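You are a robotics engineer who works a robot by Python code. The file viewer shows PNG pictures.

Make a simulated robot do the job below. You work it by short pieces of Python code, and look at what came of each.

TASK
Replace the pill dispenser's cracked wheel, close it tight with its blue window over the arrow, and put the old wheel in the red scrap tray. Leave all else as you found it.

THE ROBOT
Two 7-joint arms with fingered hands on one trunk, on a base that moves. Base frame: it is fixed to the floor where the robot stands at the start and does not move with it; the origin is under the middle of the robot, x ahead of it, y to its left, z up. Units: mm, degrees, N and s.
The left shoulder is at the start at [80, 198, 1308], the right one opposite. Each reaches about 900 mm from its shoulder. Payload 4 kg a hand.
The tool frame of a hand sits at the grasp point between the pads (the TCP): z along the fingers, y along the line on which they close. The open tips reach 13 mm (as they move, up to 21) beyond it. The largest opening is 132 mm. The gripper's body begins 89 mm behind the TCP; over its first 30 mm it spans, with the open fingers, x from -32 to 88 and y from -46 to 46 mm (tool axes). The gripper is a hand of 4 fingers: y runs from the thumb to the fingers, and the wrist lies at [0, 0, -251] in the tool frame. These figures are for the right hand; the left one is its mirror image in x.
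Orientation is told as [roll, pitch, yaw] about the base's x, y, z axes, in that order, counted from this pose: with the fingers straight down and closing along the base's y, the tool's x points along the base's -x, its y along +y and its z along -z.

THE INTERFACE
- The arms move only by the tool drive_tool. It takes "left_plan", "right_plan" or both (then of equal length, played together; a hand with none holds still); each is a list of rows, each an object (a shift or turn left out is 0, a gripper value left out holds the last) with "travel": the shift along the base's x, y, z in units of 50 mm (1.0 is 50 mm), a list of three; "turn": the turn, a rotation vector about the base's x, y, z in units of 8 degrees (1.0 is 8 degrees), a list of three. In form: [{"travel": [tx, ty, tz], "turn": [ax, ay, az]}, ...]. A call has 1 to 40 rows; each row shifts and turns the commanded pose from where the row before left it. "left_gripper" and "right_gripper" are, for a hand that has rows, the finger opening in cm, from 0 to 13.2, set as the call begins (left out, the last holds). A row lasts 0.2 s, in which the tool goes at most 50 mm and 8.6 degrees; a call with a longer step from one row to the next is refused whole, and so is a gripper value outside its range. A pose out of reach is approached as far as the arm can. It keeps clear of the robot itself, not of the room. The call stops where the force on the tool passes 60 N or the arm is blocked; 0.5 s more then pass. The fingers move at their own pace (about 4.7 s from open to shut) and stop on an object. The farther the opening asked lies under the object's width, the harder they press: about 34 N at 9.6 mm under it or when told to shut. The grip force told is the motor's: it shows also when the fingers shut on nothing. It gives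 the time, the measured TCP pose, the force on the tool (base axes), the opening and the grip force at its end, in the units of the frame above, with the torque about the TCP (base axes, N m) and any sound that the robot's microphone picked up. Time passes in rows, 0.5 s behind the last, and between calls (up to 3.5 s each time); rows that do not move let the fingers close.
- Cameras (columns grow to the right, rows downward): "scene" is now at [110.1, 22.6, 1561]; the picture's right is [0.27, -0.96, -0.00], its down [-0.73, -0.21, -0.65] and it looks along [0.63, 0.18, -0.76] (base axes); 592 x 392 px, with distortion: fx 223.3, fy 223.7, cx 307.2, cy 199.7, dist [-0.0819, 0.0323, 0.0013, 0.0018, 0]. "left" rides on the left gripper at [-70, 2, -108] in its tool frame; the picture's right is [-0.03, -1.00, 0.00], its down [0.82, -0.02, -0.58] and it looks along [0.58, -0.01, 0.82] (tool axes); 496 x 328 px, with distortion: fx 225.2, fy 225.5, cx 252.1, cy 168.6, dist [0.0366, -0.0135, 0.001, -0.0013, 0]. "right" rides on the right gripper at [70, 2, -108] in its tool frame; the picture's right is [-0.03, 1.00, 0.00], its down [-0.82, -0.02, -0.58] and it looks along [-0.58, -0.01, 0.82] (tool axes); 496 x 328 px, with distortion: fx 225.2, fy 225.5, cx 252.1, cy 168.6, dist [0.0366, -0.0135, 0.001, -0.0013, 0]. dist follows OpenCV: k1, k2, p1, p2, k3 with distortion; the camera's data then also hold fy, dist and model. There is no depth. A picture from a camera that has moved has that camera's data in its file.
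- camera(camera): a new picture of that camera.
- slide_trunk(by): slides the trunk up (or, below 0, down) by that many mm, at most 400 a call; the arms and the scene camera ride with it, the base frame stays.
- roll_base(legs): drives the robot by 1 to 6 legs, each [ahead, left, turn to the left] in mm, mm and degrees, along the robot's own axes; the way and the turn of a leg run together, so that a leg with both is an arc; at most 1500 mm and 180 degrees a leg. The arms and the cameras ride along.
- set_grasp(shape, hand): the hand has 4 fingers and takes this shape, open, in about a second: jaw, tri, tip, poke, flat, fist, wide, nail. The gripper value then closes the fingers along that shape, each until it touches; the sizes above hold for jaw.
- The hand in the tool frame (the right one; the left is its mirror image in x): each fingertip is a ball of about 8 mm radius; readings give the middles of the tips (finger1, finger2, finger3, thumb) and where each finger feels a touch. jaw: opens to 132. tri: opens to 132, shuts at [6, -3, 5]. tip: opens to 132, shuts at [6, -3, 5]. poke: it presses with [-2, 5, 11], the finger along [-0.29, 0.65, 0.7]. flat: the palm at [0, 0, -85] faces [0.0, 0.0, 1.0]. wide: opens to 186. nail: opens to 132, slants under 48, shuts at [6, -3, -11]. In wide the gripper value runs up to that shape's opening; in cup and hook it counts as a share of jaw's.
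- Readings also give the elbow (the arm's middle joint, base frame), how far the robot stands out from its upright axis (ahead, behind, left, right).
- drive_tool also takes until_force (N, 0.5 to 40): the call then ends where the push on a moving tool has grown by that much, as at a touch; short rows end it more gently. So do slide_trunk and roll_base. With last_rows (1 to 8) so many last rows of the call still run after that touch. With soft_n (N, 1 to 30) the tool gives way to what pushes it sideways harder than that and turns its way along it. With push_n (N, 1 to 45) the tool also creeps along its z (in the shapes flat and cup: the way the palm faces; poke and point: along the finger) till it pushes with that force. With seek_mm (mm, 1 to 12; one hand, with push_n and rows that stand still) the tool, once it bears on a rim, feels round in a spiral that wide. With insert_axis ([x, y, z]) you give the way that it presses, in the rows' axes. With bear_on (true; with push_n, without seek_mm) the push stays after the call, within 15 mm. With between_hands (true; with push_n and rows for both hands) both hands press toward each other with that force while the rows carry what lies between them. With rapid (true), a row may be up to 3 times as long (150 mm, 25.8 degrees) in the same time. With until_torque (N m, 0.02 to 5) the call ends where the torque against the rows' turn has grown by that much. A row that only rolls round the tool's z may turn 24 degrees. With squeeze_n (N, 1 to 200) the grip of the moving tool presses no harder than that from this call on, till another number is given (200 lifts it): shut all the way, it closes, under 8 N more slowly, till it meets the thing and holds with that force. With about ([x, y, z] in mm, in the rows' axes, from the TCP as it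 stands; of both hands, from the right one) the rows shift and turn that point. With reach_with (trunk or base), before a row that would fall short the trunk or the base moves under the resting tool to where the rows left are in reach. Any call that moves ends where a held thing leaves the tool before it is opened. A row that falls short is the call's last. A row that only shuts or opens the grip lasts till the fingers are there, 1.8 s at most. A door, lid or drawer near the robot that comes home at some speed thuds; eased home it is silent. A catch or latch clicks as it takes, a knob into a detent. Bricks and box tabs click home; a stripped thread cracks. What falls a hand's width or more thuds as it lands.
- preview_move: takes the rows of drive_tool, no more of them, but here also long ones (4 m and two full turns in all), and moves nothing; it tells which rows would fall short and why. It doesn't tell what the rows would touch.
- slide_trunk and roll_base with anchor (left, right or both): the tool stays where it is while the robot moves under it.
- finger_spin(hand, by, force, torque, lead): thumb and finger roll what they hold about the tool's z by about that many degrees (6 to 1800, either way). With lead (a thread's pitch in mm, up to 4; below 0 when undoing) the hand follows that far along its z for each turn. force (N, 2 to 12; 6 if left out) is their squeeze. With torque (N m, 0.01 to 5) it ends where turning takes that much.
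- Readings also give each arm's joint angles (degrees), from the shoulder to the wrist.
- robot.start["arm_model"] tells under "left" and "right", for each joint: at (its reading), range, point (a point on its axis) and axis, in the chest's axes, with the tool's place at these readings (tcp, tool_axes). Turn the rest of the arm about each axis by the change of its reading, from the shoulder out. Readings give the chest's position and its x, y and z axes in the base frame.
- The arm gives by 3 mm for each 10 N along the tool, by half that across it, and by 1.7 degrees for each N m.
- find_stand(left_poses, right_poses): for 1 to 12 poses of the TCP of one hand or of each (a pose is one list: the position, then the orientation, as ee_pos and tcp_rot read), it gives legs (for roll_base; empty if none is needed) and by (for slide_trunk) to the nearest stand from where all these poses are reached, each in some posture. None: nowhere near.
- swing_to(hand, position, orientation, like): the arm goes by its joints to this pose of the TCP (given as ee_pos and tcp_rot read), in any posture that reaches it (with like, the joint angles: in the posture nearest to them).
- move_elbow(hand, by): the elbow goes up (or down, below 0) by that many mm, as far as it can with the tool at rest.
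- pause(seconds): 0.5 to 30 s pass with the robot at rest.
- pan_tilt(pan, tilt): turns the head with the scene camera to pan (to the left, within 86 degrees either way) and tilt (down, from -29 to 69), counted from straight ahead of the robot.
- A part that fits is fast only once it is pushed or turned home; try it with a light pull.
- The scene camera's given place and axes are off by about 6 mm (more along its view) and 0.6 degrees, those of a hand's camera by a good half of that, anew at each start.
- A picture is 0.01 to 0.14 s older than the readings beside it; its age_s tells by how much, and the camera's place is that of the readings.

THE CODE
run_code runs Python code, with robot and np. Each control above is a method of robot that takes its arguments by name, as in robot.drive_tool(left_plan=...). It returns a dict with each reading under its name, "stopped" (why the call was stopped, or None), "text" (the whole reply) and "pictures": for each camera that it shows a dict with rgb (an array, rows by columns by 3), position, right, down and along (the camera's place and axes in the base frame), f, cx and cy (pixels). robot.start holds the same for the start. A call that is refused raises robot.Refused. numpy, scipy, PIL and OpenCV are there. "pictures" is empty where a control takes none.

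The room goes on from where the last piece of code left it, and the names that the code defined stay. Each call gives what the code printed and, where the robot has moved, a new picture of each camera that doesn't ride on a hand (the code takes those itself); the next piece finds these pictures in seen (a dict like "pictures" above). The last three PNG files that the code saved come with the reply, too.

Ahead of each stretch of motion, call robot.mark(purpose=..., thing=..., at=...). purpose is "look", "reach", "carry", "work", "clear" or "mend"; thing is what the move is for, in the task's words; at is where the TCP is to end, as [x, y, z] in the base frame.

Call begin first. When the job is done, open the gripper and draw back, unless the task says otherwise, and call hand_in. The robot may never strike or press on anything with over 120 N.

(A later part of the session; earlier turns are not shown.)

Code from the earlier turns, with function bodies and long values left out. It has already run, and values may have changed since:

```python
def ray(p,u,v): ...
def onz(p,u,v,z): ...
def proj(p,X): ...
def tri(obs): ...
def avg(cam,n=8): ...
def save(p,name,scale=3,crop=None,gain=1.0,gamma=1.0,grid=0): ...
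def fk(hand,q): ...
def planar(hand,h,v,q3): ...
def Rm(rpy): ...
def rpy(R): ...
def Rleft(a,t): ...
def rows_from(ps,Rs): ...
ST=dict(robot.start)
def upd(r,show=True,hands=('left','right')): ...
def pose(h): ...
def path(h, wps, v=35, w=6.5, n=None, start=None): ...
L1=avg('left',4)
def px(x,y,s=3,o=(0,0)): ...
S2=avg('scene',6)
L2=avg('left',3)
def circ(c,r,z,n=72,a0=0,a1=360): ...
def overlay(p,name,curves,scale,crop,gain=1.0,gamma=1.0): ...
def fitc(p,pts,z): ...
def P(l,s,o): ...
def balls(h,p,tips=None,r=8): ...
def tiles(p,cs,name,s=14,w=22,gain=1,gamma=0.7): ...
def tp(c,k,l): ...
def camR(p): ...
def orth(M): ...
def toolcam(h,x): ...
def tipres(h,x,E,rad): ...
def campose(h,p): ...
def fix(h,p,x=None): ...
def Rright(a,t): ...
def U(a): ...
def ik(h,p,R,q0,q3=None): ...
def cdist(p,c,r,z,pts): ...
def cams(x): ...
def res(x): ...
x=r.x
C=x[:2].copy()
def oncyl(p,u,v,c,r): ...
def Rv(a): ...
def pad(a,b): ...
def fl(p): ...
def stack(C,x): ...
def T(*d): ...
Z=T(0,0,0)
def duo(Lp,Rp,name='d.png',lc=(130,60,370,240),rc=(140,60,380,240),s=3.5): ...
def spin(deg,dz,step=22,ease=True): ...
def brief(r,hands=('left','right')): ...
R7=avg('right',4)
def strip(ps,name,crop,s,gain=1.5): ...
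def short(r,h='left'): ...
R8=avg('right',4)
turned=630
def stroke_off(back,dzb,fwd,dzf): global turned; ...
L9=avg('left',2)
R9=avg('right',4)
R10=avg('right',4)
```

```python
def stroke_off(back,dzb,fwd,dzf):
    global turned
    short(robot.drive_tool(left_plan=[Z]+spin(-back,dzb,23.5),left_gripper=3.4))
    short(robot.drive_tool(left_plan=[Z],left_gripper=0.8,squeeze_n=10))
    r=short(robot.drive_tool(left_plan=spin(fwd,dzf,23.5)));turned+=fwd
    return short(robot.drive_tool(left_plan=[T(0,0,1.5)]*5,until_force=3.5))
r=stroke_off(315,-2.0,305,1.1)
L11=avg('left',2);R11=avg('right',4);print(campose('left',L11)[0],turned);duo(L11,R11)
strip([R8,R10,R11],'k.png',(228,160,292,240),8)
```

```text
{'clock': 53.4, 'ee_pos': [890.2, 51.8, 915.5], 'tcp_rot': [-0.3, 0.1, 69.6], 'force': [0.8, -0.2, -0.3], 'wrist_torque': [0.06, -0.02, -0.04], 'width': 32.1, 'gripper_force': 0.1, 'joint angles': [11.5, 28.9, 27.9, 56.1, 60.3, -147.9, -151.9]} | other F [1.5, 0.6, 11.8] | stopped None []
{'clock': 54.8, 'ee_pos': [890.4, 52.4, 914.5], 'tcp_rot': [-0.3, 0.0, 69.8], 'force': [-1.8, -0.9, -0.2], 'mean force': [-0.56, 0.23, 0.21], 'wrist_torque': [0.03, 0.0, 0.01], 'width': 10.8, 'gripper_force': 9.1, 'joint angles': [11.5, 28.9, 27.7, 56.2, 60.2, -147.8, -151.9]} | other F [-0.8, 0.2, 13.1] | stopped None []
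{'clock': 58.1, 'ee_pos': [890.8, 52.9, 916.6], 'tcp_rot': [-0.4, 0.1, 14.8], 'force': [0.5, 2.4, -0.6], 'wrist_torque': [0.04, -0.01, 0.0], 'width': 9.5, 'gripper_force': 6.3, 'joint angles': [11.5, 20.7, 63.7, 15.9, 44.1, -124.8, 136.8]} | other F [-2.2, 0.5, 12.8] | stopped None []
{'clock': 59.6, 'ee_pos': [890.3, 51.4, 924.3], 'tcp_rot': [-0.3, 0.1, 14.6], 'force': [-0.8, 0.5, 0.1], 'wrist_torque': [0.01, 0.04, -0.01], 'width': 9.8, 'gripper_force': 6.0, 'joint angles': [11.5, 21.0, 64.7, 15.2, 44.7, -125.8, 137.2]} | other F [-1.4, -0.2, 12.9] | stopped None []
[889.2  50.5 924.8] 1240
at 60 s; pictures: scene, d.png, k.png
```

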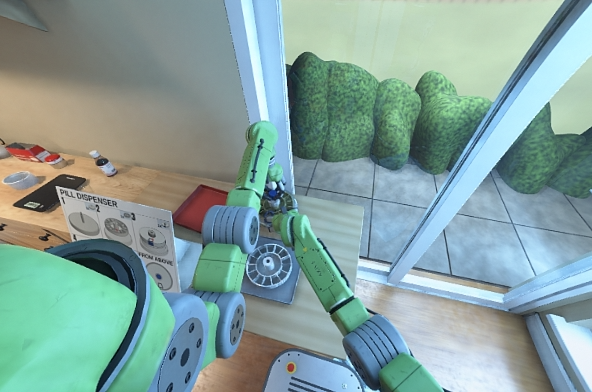

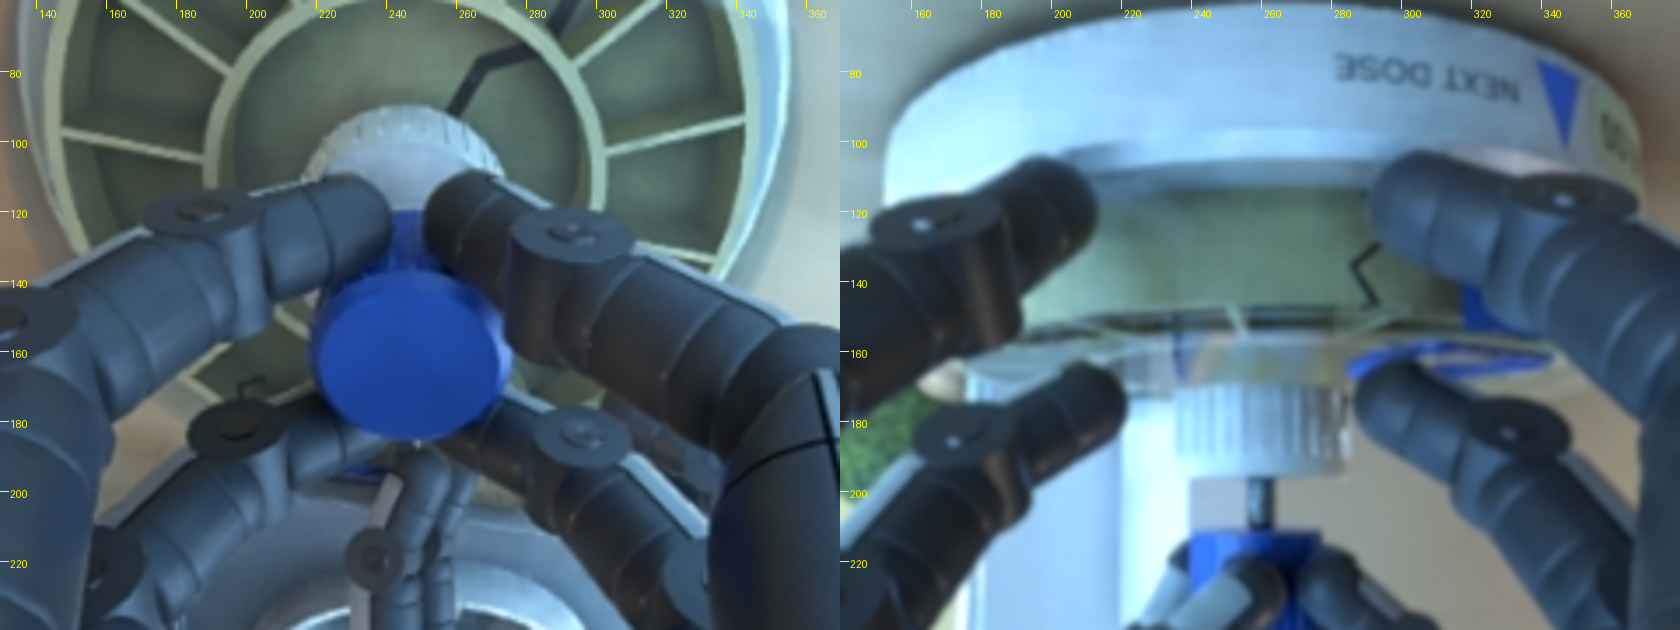

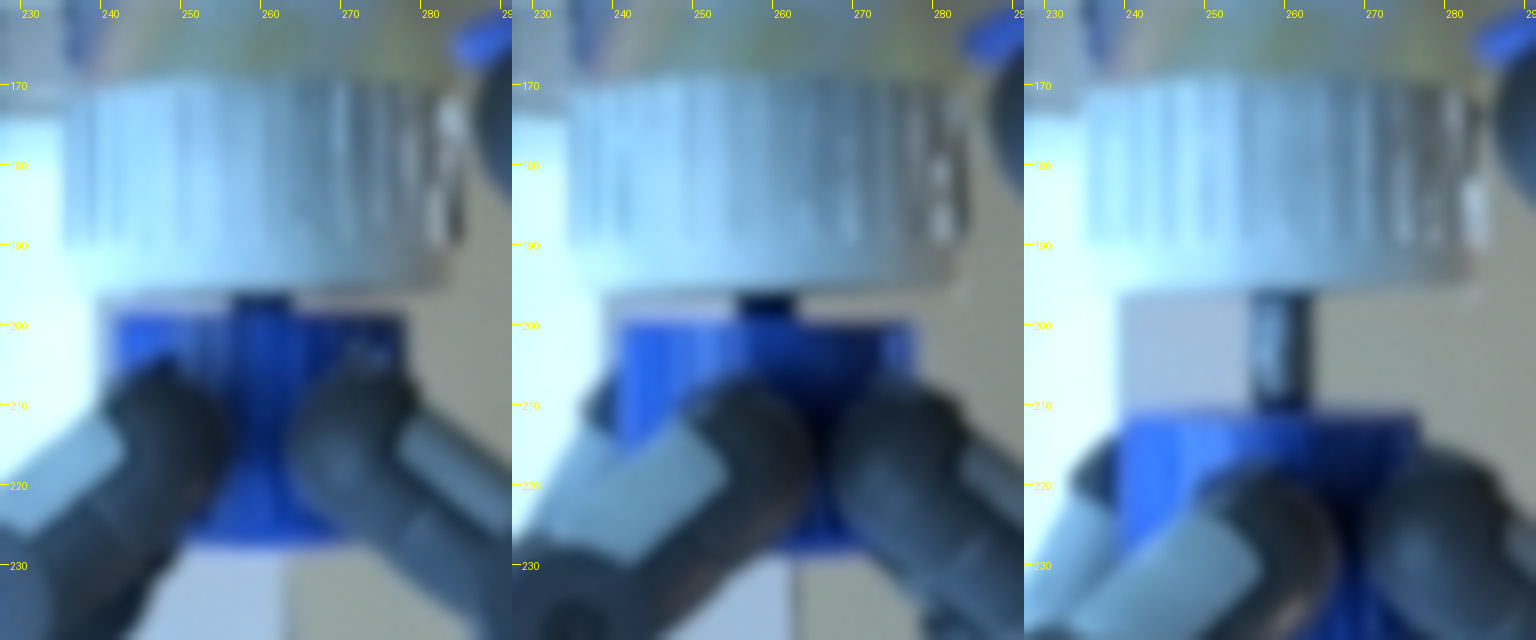

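```python
KN=np.array([795.,160.])
PARK=np.array([750.,-200,935])
print(ik('right',PARK,Rright(42,35),ST['right_joint angles']))
def est(h,p=None):
    t,R=pose(h)
    if p is None: p=robot.camera(camera=h)['pictures'][h]
    t2,R2_=campose(h,p);return (t+t2)/2,orth(R+R2_)
s=est('left',L11)
rl=path('left',[(s[0]+[0,0,18],None),(np.r_[KN+[25,-25],935],Rv(150)),(np.r_[KN,885],Rv(125)),(np.r_[KN,847],Rv(120))],v=22,start=s)
sr=est('right',R11)
rr=path('right',[(sr[0]+[-10,-8,16],None),(PARK,Rright(42,35))],n=len(rl),start=sr)
pv=robot.preview_move(left_plan=rl,right_plan=rr);print(len(rl),pv['text'])
if 'every row' in pv['text']:
    robot.mark(purpose='carry',thing="pill dispenser's blue knob",at=fl(np.r_[KN,838]))
    r=brief(robot.drive_tool(left_plan=rl,right_plan=rr))
    r=short(robot.drive_tool(left_plan=[T(0,0,-2)]*7,until_force=3))
    L12=avg('left',2);R12=avg('right',4);print(est('left',L12)[0]);save(L12,'l.png',2.5);save(R12,'r.png',2.5,gain=1.5)
```

```text
(array([-29.1, -21.4,  48.2,  97.6, 152. , 109.5,  44.3]), np.float64(2.188014878237899e-06))
15 every row is in reach
left fingertips at the last pose, as now bent (base frame): [[813.0, 150.0, 843.0], [795.0, 181.0, 842.0], [777.0, 171.0, 843.0], [796.0, 139.0, 843.0]]
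right fingertips at the last pose, as now bent (base frame): [[722.0, -189.0, 909.0], [743.0, -168.0, 930.0], [780.0, -209.0, 929.0], [759.0, -230.0, 909.0]]
clock: 63.9
left_ee_pos: [796.1, 160.8, 846.4]
left_tcp_rot: [0.1, -0.1, -59.9]
left_force: [-0.3, 0.2, -0.5]
left_wrist_torque: [0.02, -0.01, 0.01]
left_width: 9.5
left_gripper_force: 6.2
left_fingertips: [[-17.9, 9.8, 3.6], [18.2, 9.5, 3.9], [17.6, -10.8, 3.9], [-19.0, -10.0, 3.5]]
left_touch: [[-13.9, 6.8, 4.0], [12.4, 6.7, 3.6], [13.8, -8.5, 3.1], [-14.0, -8.1, 4.1]]
left_joint angles: [26.6, 3.6, 58.7, 39.1, 44.8, -126.4, 48.0]
right_ee_pos: [749.4, -202.8, 923.4]
right_tcp_rot: [0.6, -33.6, 42.0]
right_force: [0.2, -1.3, -0.3]
right_wrist_torque: [0.02, 0.02, -0.03]
right_width: 39.9
right_gripper_force: 0.1
right_fingertips: [[18.1, 26.9, 4.6], [-17.4, 28.0, 5.2], [-18.4, -28.0, 5.6], [17.2, -27.7, 5.2]]
right_joint angles: [-28.6, -37.6, 74.1, 77.5, 158.1, 97.4, 48.1]
stopped: None 
--
{'clock': 66.0, 'ee_pos': [795.8, 160.0, 836.2], 'tcp_rot': [0.0, -0.1, -59.9], 'force': [-1.2, -0.1, 0.8], 'wrist_torque': [0.0, 0.01, 0.01], 'width': 9.8, 'gripper_force': 6.4, 'joint angles': [26.4, 3.5, 57.4, 39.4, 43.7, -124.5, 47.1]} | other F [-0.4, -0.2, 1.0] | stopped stopped in row 7 (left hand): the force on the tool changed by as much as was asked; the commanded pose now lies on the row's line, as far along as the tool got ["stopped in row 7 (left hand): the force on the tool changed by as much as was asked; the commanded pose now lies on the row's line, as far along as the tool got"]
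[795.2 160.4 835.6]
at 66 s; pictures: scene, l.png, r.png
```

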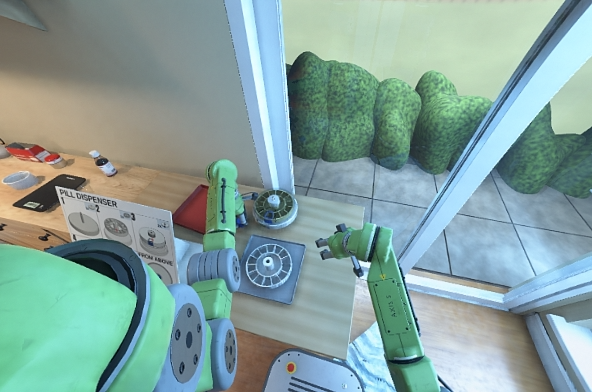

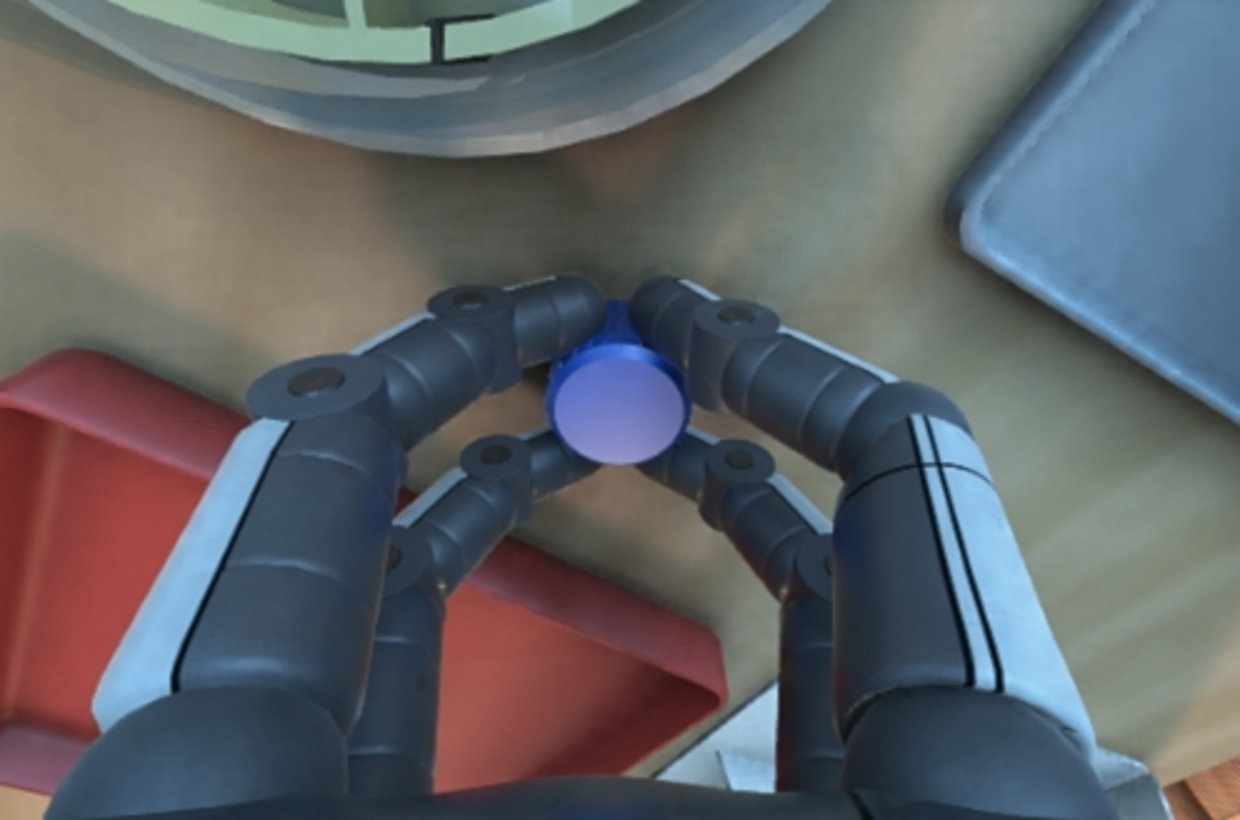

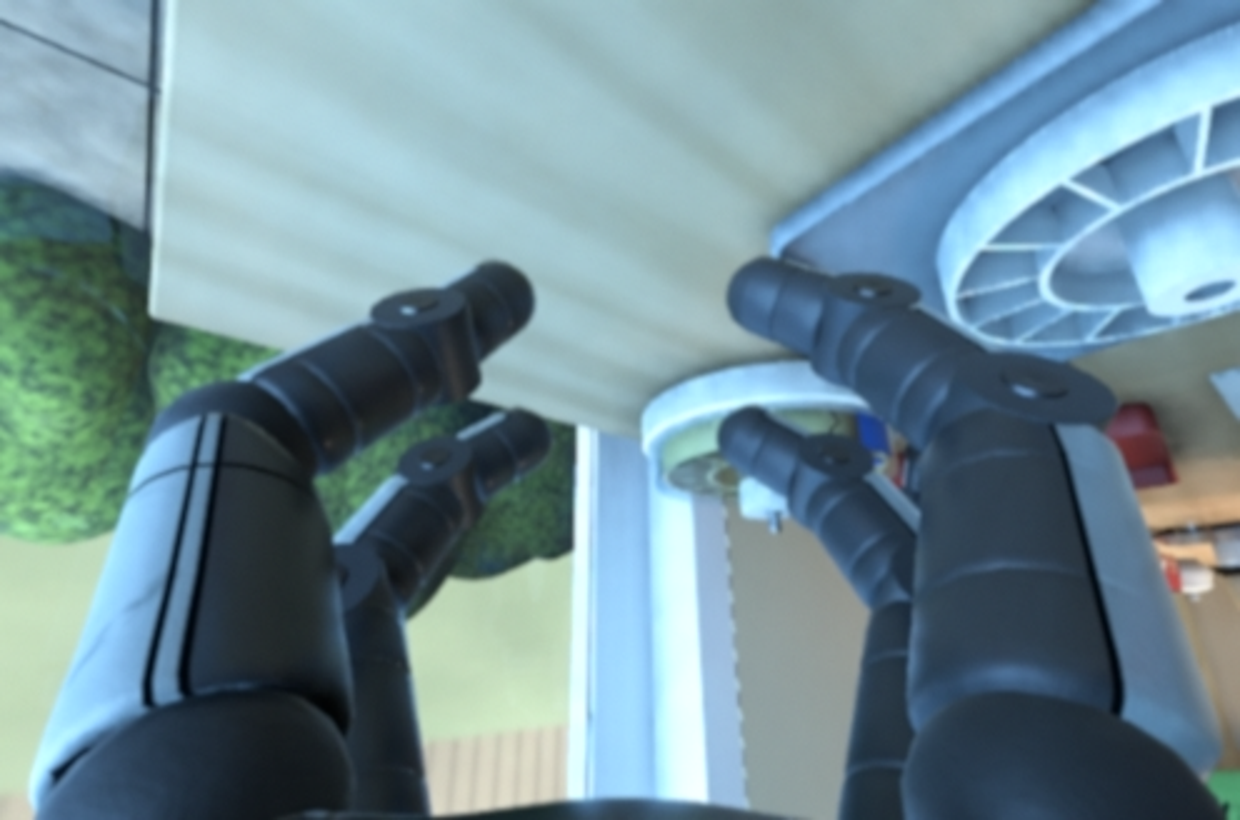

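```python
s=est('left',L12);KNOB=s[0].copy()
robot.mark(purpose='clear',thing="pill dispenser's blue knob",at=fl(KNOB+[0,0,45]))
short(robot.drive_tool(left_plan=[Z],left_gripper=3.4))
robot.mark(purpose='reach',thing="pill dispenser's lid",at=fl(np.r_[C,890]))
rl=path('left',[(KNOB+[0,0,45],None),(np.r_[KN+[35,-40],932],Rv(85)),(np.r_[C,935],Rv(40))],v=25,w=7,start=s)
r=short(robot.drive_tool(left_plan=rl,left_gripper=5.6))
L13=avg('left',3);s=est('left',L13);print(s[0],campose('left',L13)[0])
x[2:8]=[821.5,843.8,867.2,873.5,894.5,917.5]
overlay(fix('left',L13),'l.png',stack(C,x)[:5]+[circ(C,4,909,20)],6,(130,0,365,190))
```

```text
{'clock': 67.7, 'ee_pos': [794.9, 160.0, 835.6], 'tcp_rot': [0.0, -0.1, -59.9], 'force': [0.0, 0.4, -0.7], 'mean force': [0.12, 0.05, -0.01], 'wrist_torque': [0.02, -0.01, -0.01], 'width': 34.5, 'gripper_force': 0.0, 'joint angles': [26.5, 3.6, 57.1, 39.4, 43.5, -124.3, 46.8]} | other F [-0.1, 0.3, 0.9] | stopped None []
{'clock': 71.1, 'ee_pos': [892.2, 53.1, 934.0], 'tcp_rot': [0.1, -0.2, -139.8], 'force': [0.5, 0.1, 0.8], 'wrist_torque': [-0.02, -0.01, 0.03], 'width': 55.9, 'gripper_force': 0.0, 'joint angles': [11.5, 23.2, 49.0, 36.8, 54.2, -140.3, -7.3]} | other F [-0.5, 0.5, 0.0] | stopped None []
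[891.5  53.5 933.8] [890.8  53.8 933.7]
at 71 s; pictures: scene, l.png
```

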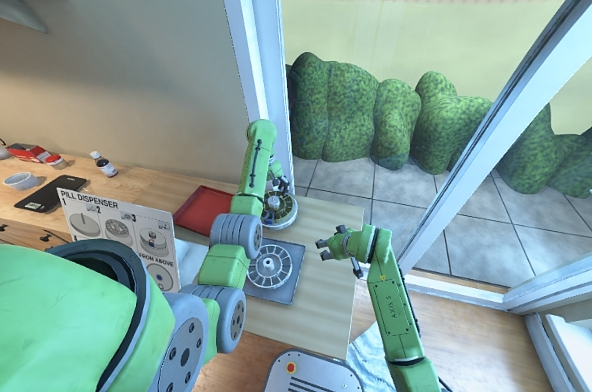

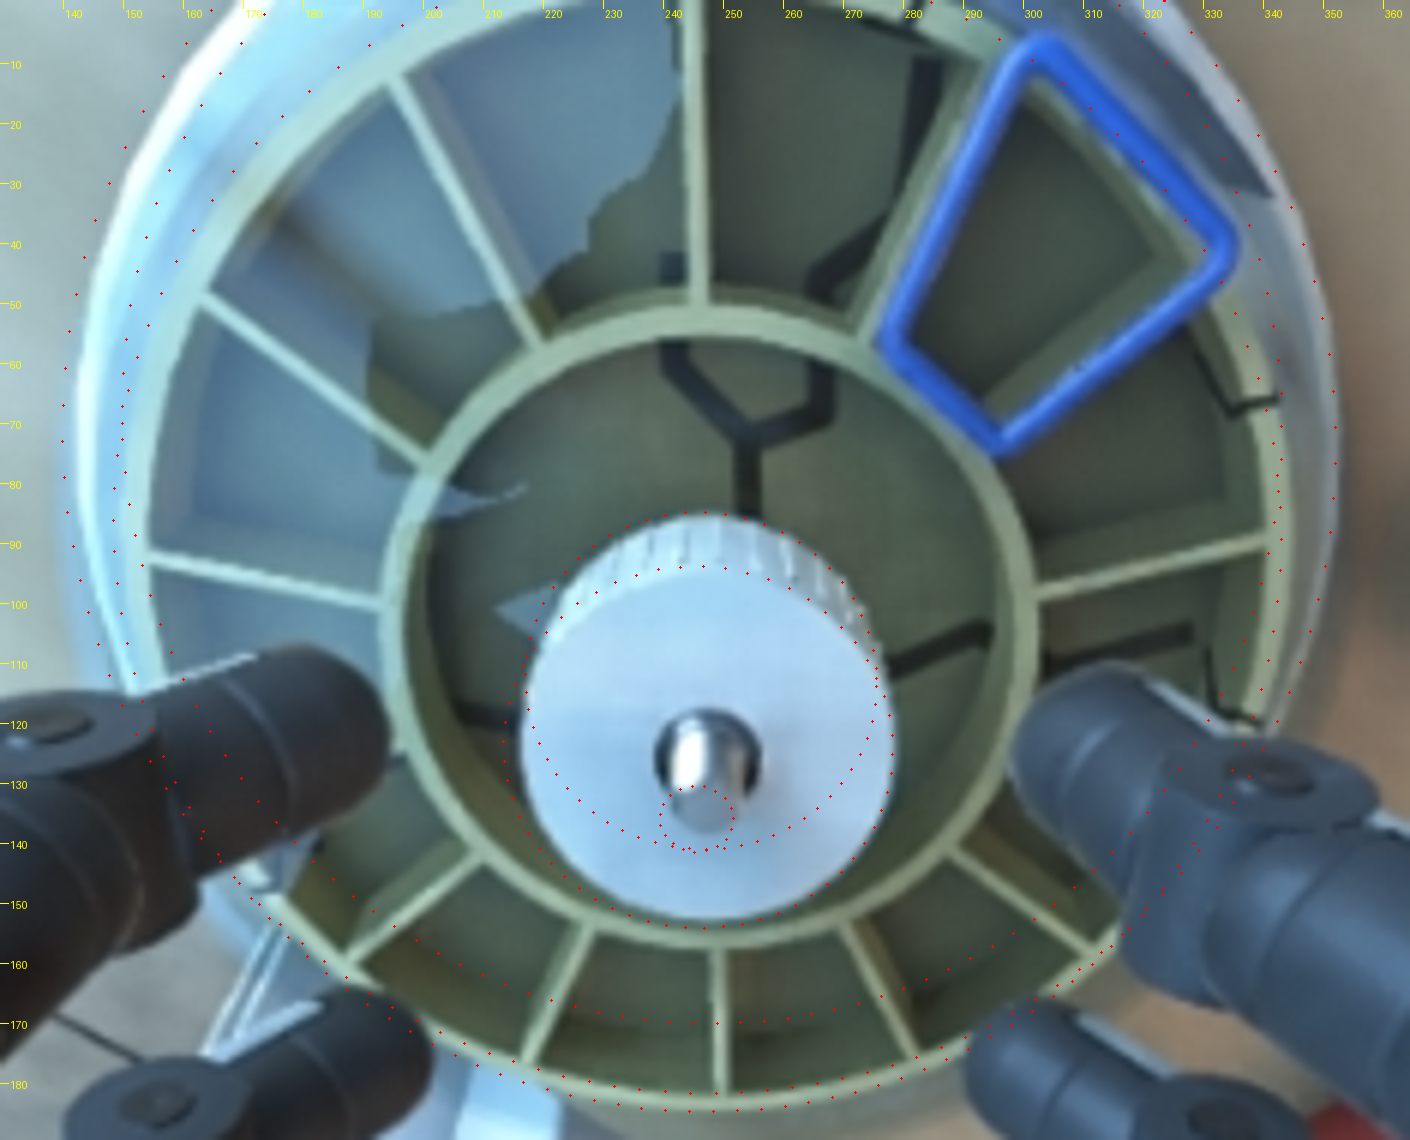

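```python
def line(d,n,ease=True):
    w=np.ones(n)
    if ease and n>2: w[0]=w[-1]=0.55
    w/=w.sum();return [T(*(np.array(d,float)*k)) for k in w]
short(robot.drive_tool(left_plan=line([-0.9,-0.4,889.8-s[0][2]],4)))
r=brief(robot.drive_tool(left_plan=[Z,Z],left_gripper=1.8,squeeze_n=14),hands=('left',))
L14=avg('left',3);LID0=est('left',L14);print(LID0[0],rpy(LID0[1]))
save(L14,'l.png',2.5)
```

```text
{'clock': 72.4, 'ee_pos': [887.4, 51.7, 891.3], 'tcp_rot': [0.2, -0.1, -139.7], 'force': [-0.4, 0.6, -0.2], 'wrist_torque': [-0.02, 0.02, 0.0], 'width': 55.9, 'gripper_force': 0.0, 'joint angles': [11.4, 22.1, 42.1, 40.2, 48.1, -131.5, -13.2]} | other F [-0.1, -0.6, 0.4] | stopped None []
clock: 73.8
left_ee_pos: [887.5, 51.8, 891.1]
left_tcp_rot: [0.2, -0.2, -139.4]
left_force: [1.4, -0.8, 0.6]
left_mean force: [0.05, 0.08, 0.02]
left_wrist_torque: [-0.01, 0.0, 0.01]
left_width: 28.7
left_gripper_force: 9.8
left_fingertips: [[-18.8, 19.0, 3.6], [17.5, 20.9, 4.9], [17.5, -19.7, 4.2], [-19.3, -19.4, 4.2]]
left_touch: [[-14.8, 15.8, 3.7], [14.9, 16.0, 3.9], [13.4, -16.5, 3.9], [-14.3, -15.1, 4.5]]
left_joint angles: [11.4, 22.0, 42.1, 40.2, 48.1, -131.5, -13.2]
stopped: None 
--
[887.6  52.1 890.5] [   0.1   -0.2 -139.5]
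at 74 s; pictures: scene, l.png
```

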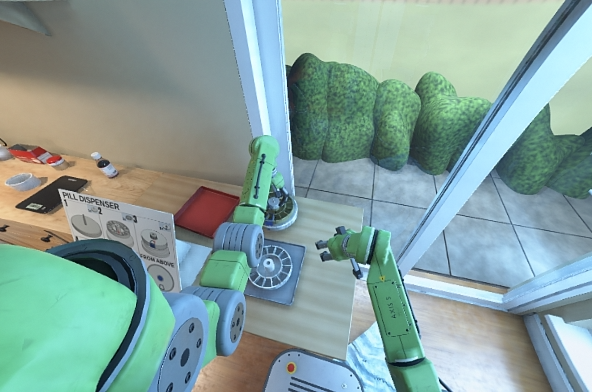

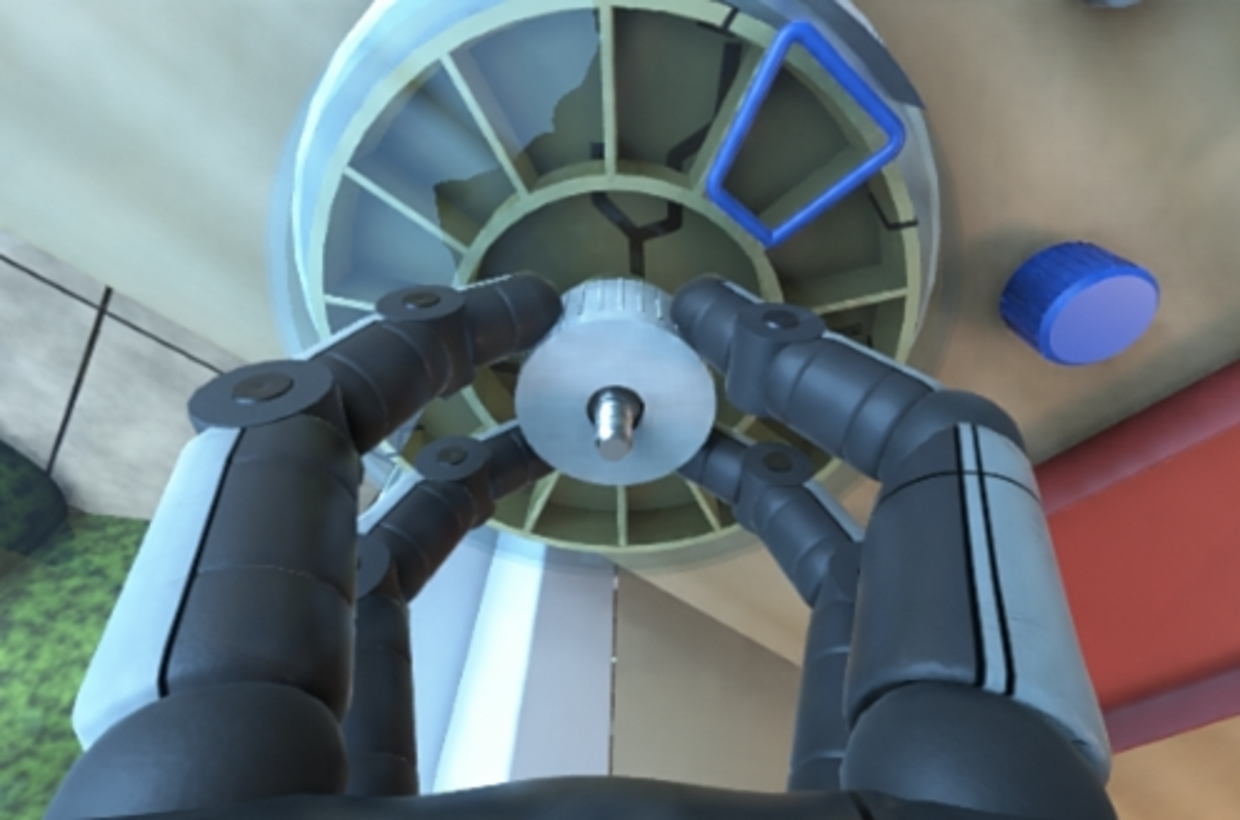

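```python
R12c=fix('right',R12);print('far edge',onz(R12c,*px(150,315,2.5),821),onz(R12c,*px(620,432,2.5),821),onz(fix('left',L14),*px(0,230,2.5),821))
robot.mark(purpose='carry',thing="pill dispenser's lid",at=[900,-140,867])
r=short(robot.drive_tool(left_plan=[T(0,0,4)]+[T(0.2,0.1,5)]*5,until_force=5))
if not r['stopped']: r=short(robot.drive_tool(left_plan=line([0,0,50],4)))
L15=avg('left',3);R15=avg('right',3);print(est('left',L15)[0]);duo(L15,R15,lc=(110,0,390,230),rc=(200,110,420,328),s=3) if False else None
save(L15,'l.png',2.5);save(R15,'r.png',5,(220,120,420,280),gain=1.5)
```

```text
far edge [1003.1 -293.3  821. ] [984.1  -7.4 821. ] [1000.9  -97.1  821. ]
{'clock': 75.5, 'ee_pos': [891.2, 52.2, 919.3], 'tcp_rot': [0.1, -0.1, -139.9], 'force': [0.0, -0.2, -1.5], 'wrist_torque': [-0.01, 0.0, -0.04], 'width': 27.4, 'gripper_force': 14.2, 'joint angles': [11.5, 22.6, 46.4, 38.0, 51.4, -136.3, -10.4]} | other F [0.4, -0.3, 0.3] | stopped None []
{'clock': 76.8, 'ee_pos': [891.3, 52.0, 970.3], 'tcp_rot': [0.1, -0.1, -139.9], 'force': [-0.1, -0.3, -1.8], 'wrist_torque': [0.01, 0.02, 0.01], 'width': 27.4, 'gripper_force': 14.1, 'joint angles': [11.5, 23.2, 53.6, 33.7, 56.4, -143.1, -5.3]} | other F [0.4, 0.0, -0.5] | stopped None []
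[891.3  52.3 970. ]
at 77 s; pictures: scene, l.png, r.png
```

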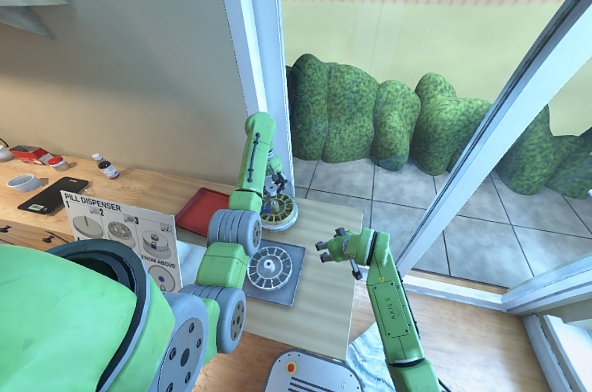

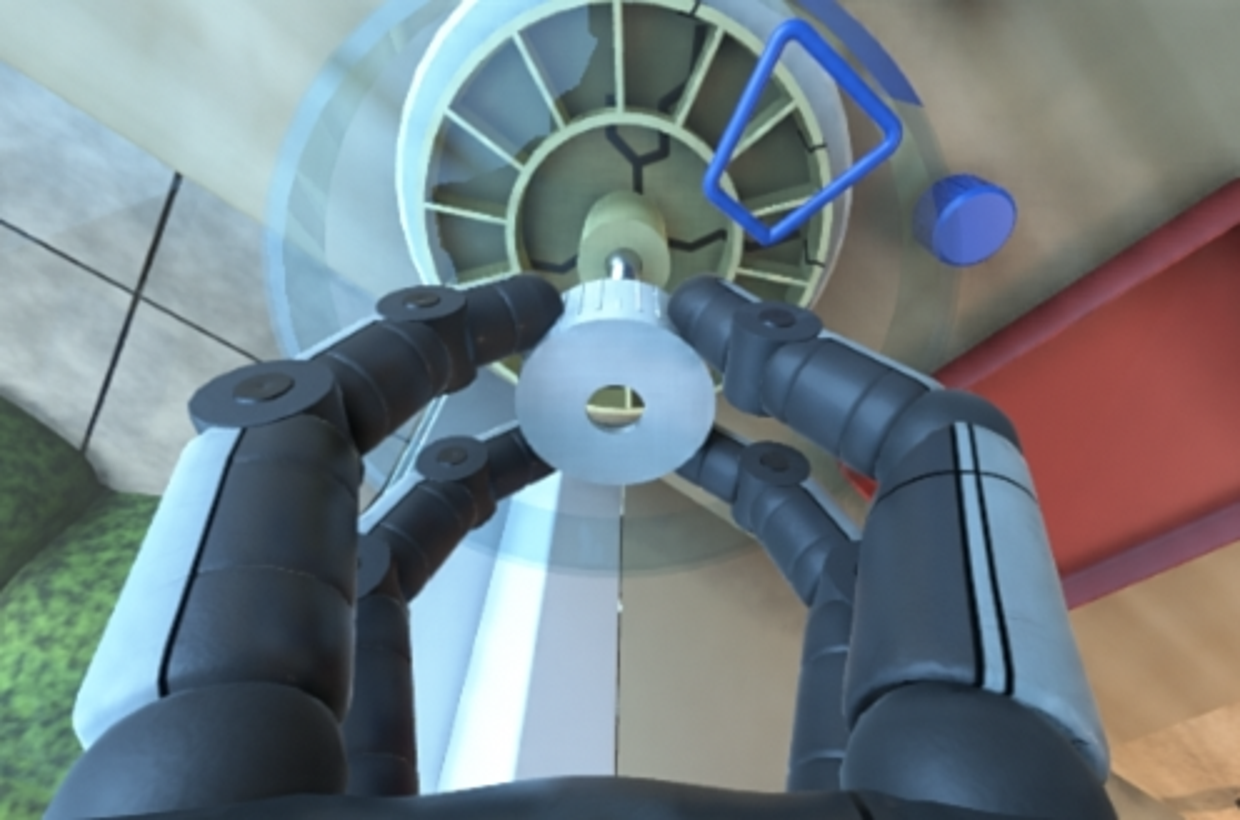

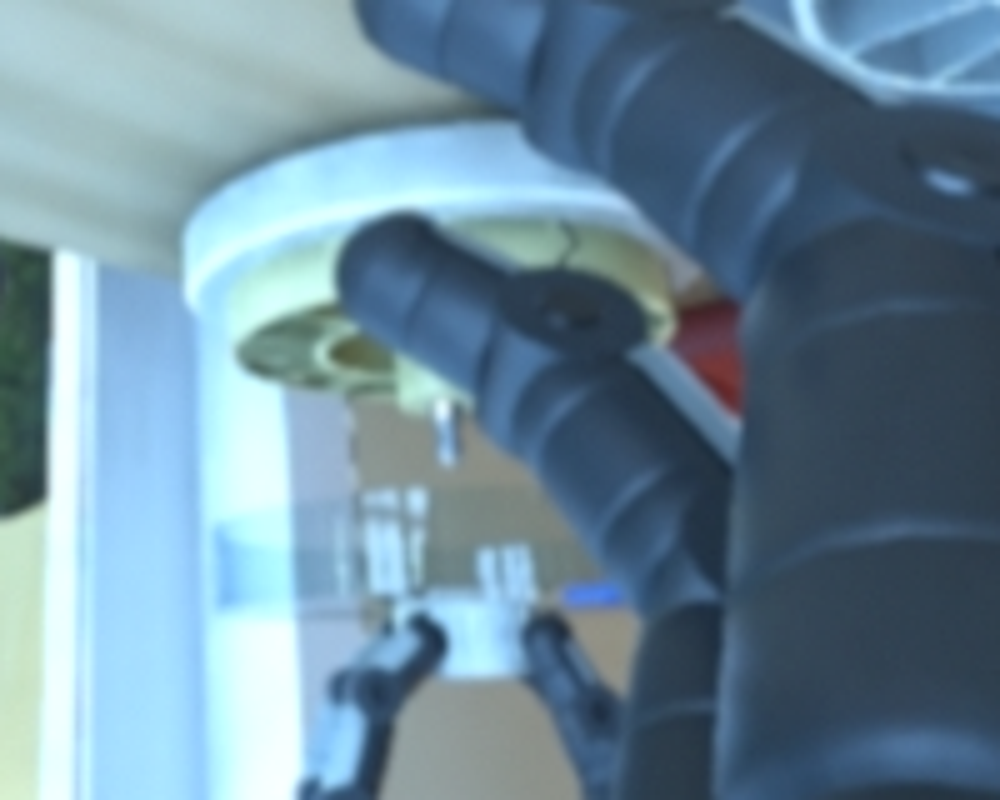

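```python
LP=np.array([893.,-143.])
s=est('left',L15)
rl=path('left',[(np.r_[892,-95,962],None),(np.r_[LP,915],None),(np.r_[LP,873],None)],v=25,start=s)
pv=robot.preview_move(left_plan=rl);print(len(rl),pv['text'][:200])
if 'every row' in pv['text']:
    robot.mark(purpose='carry',thing="pill dispenser's lid",at=fl(np.r_[LP,864]))
    r=short(robot.drive_tool(left_plan=rl))
    r=short(robot.drive_tool(left_plan=[T(0,0,-2.5)]*7,until_force=3.5))
    L16=avg('left',2);LIDP=est('left',L16);print(LIDP[0]);save(L16,'l.png',2.5)
```

```text
12 every row is in reach
left fingertips at the last pose, as now bent (base frame): [[891.0, -168.0, 868.0], [918.0, -145.0, 868.0], [893.0, -115.0, 868.0], [866.0, -140.0, 868.0]]
{'clock': 79.7, 'ee_pos': [893.2, -143.4, 871.4], 'tcp_rot': [0.0, -0.1, -139.9], 'force': [-0.8, 0.3, -1.0], 'wrist_torque': [0.0, 0.0, 0.0], 'width': 27.3, 'gripper_force': 14.2, 'joint angles': [-9.5, 21.0, 43.6, 35.2, 43.3, -124.0, 2.5]} | other F [-0.7, 0.1, -0.1] | stopped None []
{'clock': 81.5, 'ee_pos': [893.1, -143.7, 860.4], 'tcp_rot': [0.1, -0.1, -139.9], 'force': [0.1, 0.5, 0.3], 'wrist_torque': [-0.02, -0.01, -0.01], 'width': 27.6, 'gripper_force': 14.0, 'joint angles': [-9.5, 21.2, 42.0, 35.2, 42.1, -121.9, 1.3]} | other F [-0.5, -0.4, 0.4] | stopped stopped in row 7 (left hand): the force on the tool changed by as much as was asked; the commanded pose now lies on the row's line, as far along as the tool got ["stopped in row 7 (left hand): the force on the tool changed by as much as was asked; the commanded pose now lies on the row's line, as far along as the tool got"]
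[ 893.  -143.1  860.7]
at 82 s; pictures: scene, l.png
```

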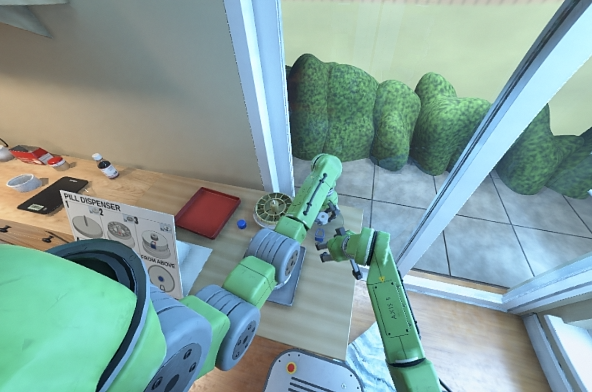

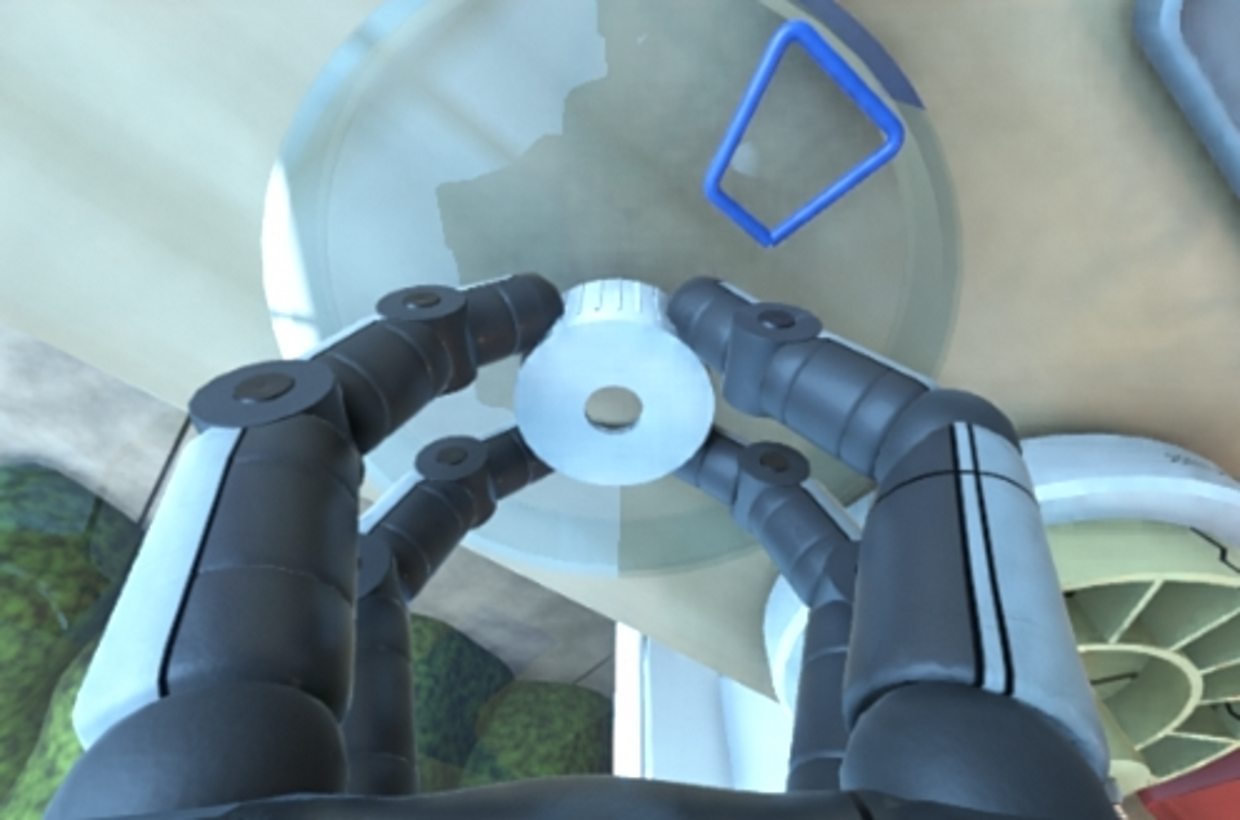

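```python
S16=avg('scene',4)
L12c=fix('left',L12)
print('nr top',tri([(L12c,*px(728,700,2.5)),(S2,213.5,237.5),(fix('left',L1),*px(468,492))]))
for z in (836,840):
    print(z,[onz(S2,u,v,z) for u,v in [(213.5,237.5),(240,198),(201,186.5)]],onz(fix('left',L2),*px(681,497,2.5),z),onz(fix('left',L2),*px(764,555,2.5),z),onz(L12c,*px(728,700,2.5),z),onz(L12c,*px(0,392,2.5),z))
def sheetdist(X):
    a=np.array([484,213,820.]);e1=np.array([636.6,218.6,1086])-a;L1_=np.linalg.norm(e1);e1/=L1_;e2=np.array([-0.04,1,0]);e2-=e1*(e2@e1);e2/=np.linalg.norm(e2)
    w=X-a;return np.linalg.norm(w-np.outer(np.clip(w@e1,0,L1_),e1)-np.outer(np.clip(w@e2,0,430),e2),axis=1)
def armclear(q,h='left',dz=0):
    P_,t,T_=fk(h,q);ch=np.array(ST['chest position'])+[0,0,dz];ca=np.array(ST['chest axes']);W=[ch+ca.T@p for p in P_[1:]+[t]]
    X=np.vstack([np.linspace(W[i],W[i+1],30) for i in range(len(W)-1)]);d=sheetdist(X);return round(d.min()),X[d.argmin()]
for tgt in ([830,312],[835,308]):
  for a,t in ((40,0),(90,8),(100,12),(120,12)):
    for q3 in (5,30,50):
        q,c=ik('left',np.r_[tgt,860],Rleft(a,t),ST['left_joint angles'],q3);print(tgt,a,t,q,round(c,2),armclear(q))
save(S16,'s.png',8,(160,175,320,265),grid=10)
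```

```text
nr top (array([708.1, 234.8, 841.6]), [np.float64(4.007523875735974), np.float64(8.579384091815824), np.float64(6.060739735570159)])
836 [array([712.8, 229.3, 836. ]), array([920.7, 222.7, 836. ]), array([934. , 431.6, 836. ])] [916.4 237.5 836. ] [931.1 444.8 836. ] [696.3 249.4 836. ] [909.6 229.2 836. ]
840 [array([711.1, 226.8, 840. ]), array([917.8, 220.2, 840. ]), array([931.1, 428. , 840. ])] [911.3 229.1 840. ] [925.7 432.2 840. ] [701.2 243.8 840. ] [906.6 224.4 840. ]
[830, 312] 40 0 [  38.1   49.9    5.    38.6   37.9 -114.4  -50.5] 0.0 (49, array([ 667.6,  183.5, 1099. ]))
[830, 312] 40 0 [ 38.1  48.7  30.    2.2  29.5 -96.9 -58.9] 0.0 (75, array([ 675. ,  189.3, 1143.5]))
[830, 312] 40 0 [ 38.1  48.7  30.    2.   29.4 -96.8 -59. ] 0.02 (75, array([ 675. ,  189.3, 1143.7]))
[830, 312] 90 8 [  35.4   43.5    5.    50.3   31.8 -115.2    2. ] 0.0 (65, array([ 674.8,  165.9, 1079.7]))
[830, 312] 90 8 [  35.4   35.7   30.    26.8   27.3 -106.4   -1.9] 0.0 (67, array([ 673.1,  164.7, 1100.6]))
[830, 312] 90 8 [ 35.4  37.4  43.8   2.   21.6 -93.9  -6.4] 0.0 (79, array([ 679.9,  169.5, 1131.1]))
[830, 312] 100 12 [  33.5   43.     5.    50.7   27.  -114.7   13.1] 0.0 (78, array([ 680.2,  154.5, 1077. ]))
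[830, 312] 100 12 [  33.5   35.1   30.    27.4   22.7 -106.1    9.9] 0.0 (78, array([ 678.6,  153.4, 1097.7]))
[830, 312] 100 12 [ 33.5  36.7  44.3   2.   16.9 -93.6   6.1] 0.0 (89, array([ 685.6,  158.1, 1128.7]))
[830, 312] 120 12 [  33.1   48.2    5.    40.9   25.7 -114.1   33.6] 0.0 (81, array([ 683.2,  153.1, 1091.4]))
[830, 312] 120 12 [  33.1   43.9   30.    10.5   19.2 -100.9   29.2] 0.0 (90, array([ 683.6,  153.4, 1126.2]))
[830, 312] 120 12 [ 33.1  46.   32.8   2.   17.  -96.2  27.8] 0.01 (97, array([ 685.1,  154.3, 1139.3]))
[835, 308] 40 0 [  37.5   50.4    5.    37.5   37.5 -113.6  -50.3] 0.0 (53, array([ 671.2,  181.1, 1100.9]))
[835, 308] 40 0 [ 37.5  49.7  28.8   2.   29.3 -96.4 -58.5] 0.0 (79, array([ 673.3,  182.7, 1145.8]))
[835, 308] 40 0 [ 37.5  49.7  28.8   2.   29.3 -96.4 -58.5] 0.02 (79, array([ 673.3,  182.7, 1145.8]))
[835, 308] 90 8 [  34.7   44.     5.    49.4   31.5 -114.7    2.3] 0.0 (69, array([ 678.4,  163.5, 1081. ]))
[835, 308] 90 8 [  34.7   36.4   30.    25.6   26.9 -105.7   -1.5] 0.0 (71, array([ 676.9,  162.3, 1102.6]))
[835, 308] 90 8 [ 34.7  38.3  42.7   2.   21.5 -93.8  -5.8] 0.0 (83, array([ 683.8,  167.2, 1131.7]))
[835, 308] 100 12 [  32.9   43.5    5.    49.7   26.7 -114.2   13.5] 0.0 (82, array([ 683.9,  152.1, 1078.5]))
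[835, 308] 100 12 [  32.9   35.8   30.    26.    22.3 -105.4   10.3] 0.0 (83, array([ 682.4,  151.1, 1099.8]))
[835, 308] 100 12 [ 32.9  37.7  43.1   2.   16.8 -93.5   6.7] 0.0 (93, array([ 683.6,  151.9, 1130.3]))
[835, 308] 120 12 [  32.5   48.9    5.    39.6   25.3 -113.4   33.9] 0.0 (85, array([ 684. ,  149. , 1094.8]))
[835, 308] 120 12 [ 32.5  45.8  30.    6.7  18.2 -98.7  29.1] 0.0 (97, array([ 688.1,  151.6, 1132.9]))
[835, 308] 120 12 [ 32.5  47.3  31.2   2.   16.9 -95.9  28.4] 0.02 (101, array([ 689.1,  152.2, 1140.4]))
at 82 s; pictures: s.png
```

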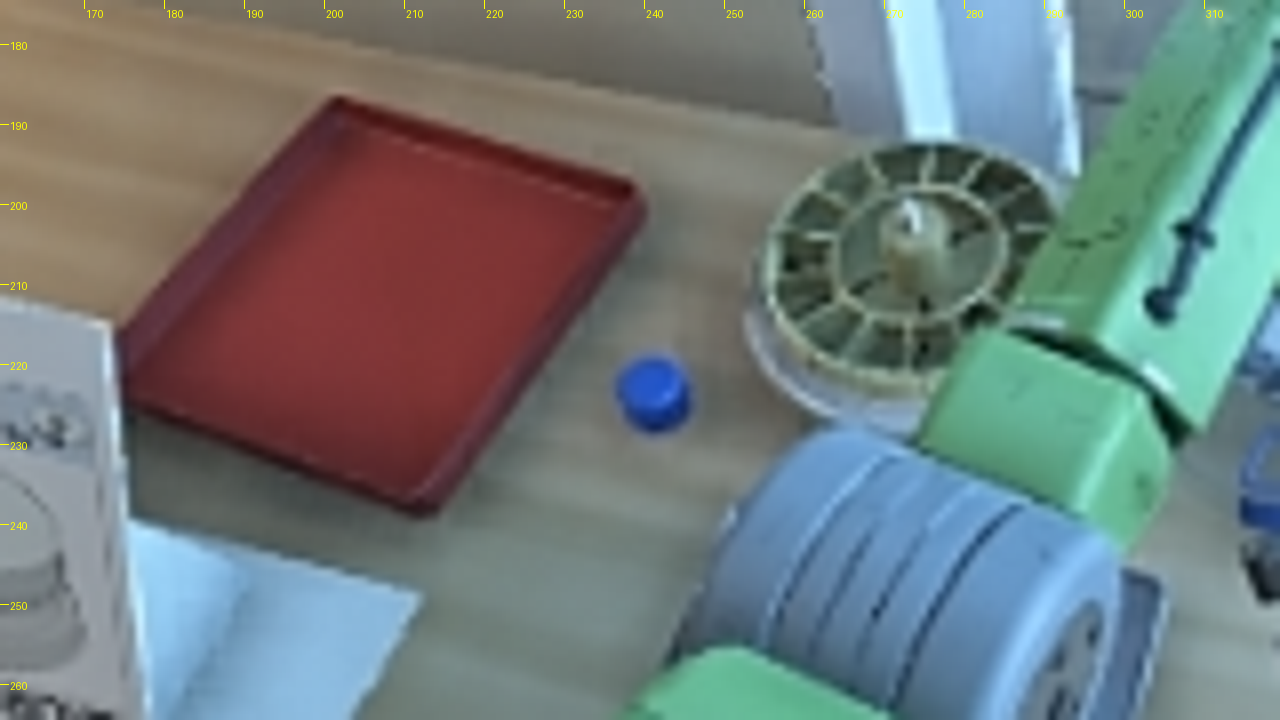

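```python
for dz in (25,38):
  for q3 in (-12,5,30):
    q,c=ik('left',np.r_[828,319,860-dz],Rv(40),ST['left_joint angles'],q3);print(dz,q,round(c,2),armclear(q,dz=dz))
robot.mark(purpose='clear',thing="pill dispenser's lid",at=fl(LIDP[0]+[0,0,40]))
short(robot.drive_tool(left_plan=[Z],left_gripper=4.8))
robot.mark(purpose='reach',thing="cracked wheel",at=fl(np.r_[C,882]))
rl=path('left',[(LIDP[0]+[0,0,35],None),(np.r_[891,-40,932],None),(np.r_[889.5,53,930],Rv(40))],v=28,start=LIDP)
r=short(robot.drive_tool(left_plan=rl,left_gripper=4.4))
L17=avg('left',3);s=est('left',L17);print(s[0],campose('left',L17)[0])
C=np.array([889.5,53.])
overlay(fix('left',L17),'l.png',[circ(C,75.4,867.2,120),circ(C,16,887.5,40),circ(C,6.5,887.5,20),circ(C,3.7,906,20)],6,(130,0,365,190))
```

```text
25 [  38.8   59.3  -12.    41.1   34.2 -107.2  -54.9] 0.0 (53, array([ 666.8,  188.5, 1117.3]))
25 [  38.8   52.4    5.    29.    32.9 -104.4  -56.2] 0.0 (58, array([ 667.1,  188.7, 1124.6]))
25 [ 38.8  54.3  18.7   3.6  27.2 -91.4 -61.9] 0.01 (85, array([ 676.6,  196.3, 1157.7]))
38 [  38.8   60.4  -12.    36.4   31.9 -102.2  -57.2] 0.0 (62, array([ 667.5,  189. , 1130.2]))
38 [ 38.8  54.2   5.   23.   30.2 -98.6 -58.8] 0.0 (69, array([ 668.3,  189.7, 1139.9]))
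38 [ 38.8  56.5  12.2   6.8  26.6 -90.  -62.4] 0.02 (88, array([ 677.3,  196.9, 1161.5]))
{'clock': 83.0, 'ee_pos': [892.8, -143.6, 860.3], 'tcp_rot': [0.1, -0.1, -139.9], 'force': [-0.1, -0.4, -0.8], 'mean force': [0.08, 0.02, 0.28], 'wrist_torque': [0.0, -0.04, 0.04], 'width': 47.0, 'gripper_force': 0.1, 'joint angles': [-9.5, 21.2, 42.0, 35.2, 42.0, -121.8, 1.3]} | other F [-0.2, 0.3, -0.4] | stopped None []
{'clock': 85.3, 'ee_pos': [886.7, 53.4, 930.4], 'tcp_rot': [0.2, -0.2, -139.9], 'force': [-0.3, 0.1, -0.5], 'wrist_torque': [-0.02, -0.03, 0.01], 'width': 44.1, 'gripper_force': 0.0, 'joint angles': [11.8, 21.0, 51.1, 35.0, 51.6, -136.5, -10.5]} | other F [0.5, 0.4, -0.4] | stopped None []
[886.6  54.3 930.6] [886.5  55.2 930.9]
at 85 s; pictures: scene, l.png
```

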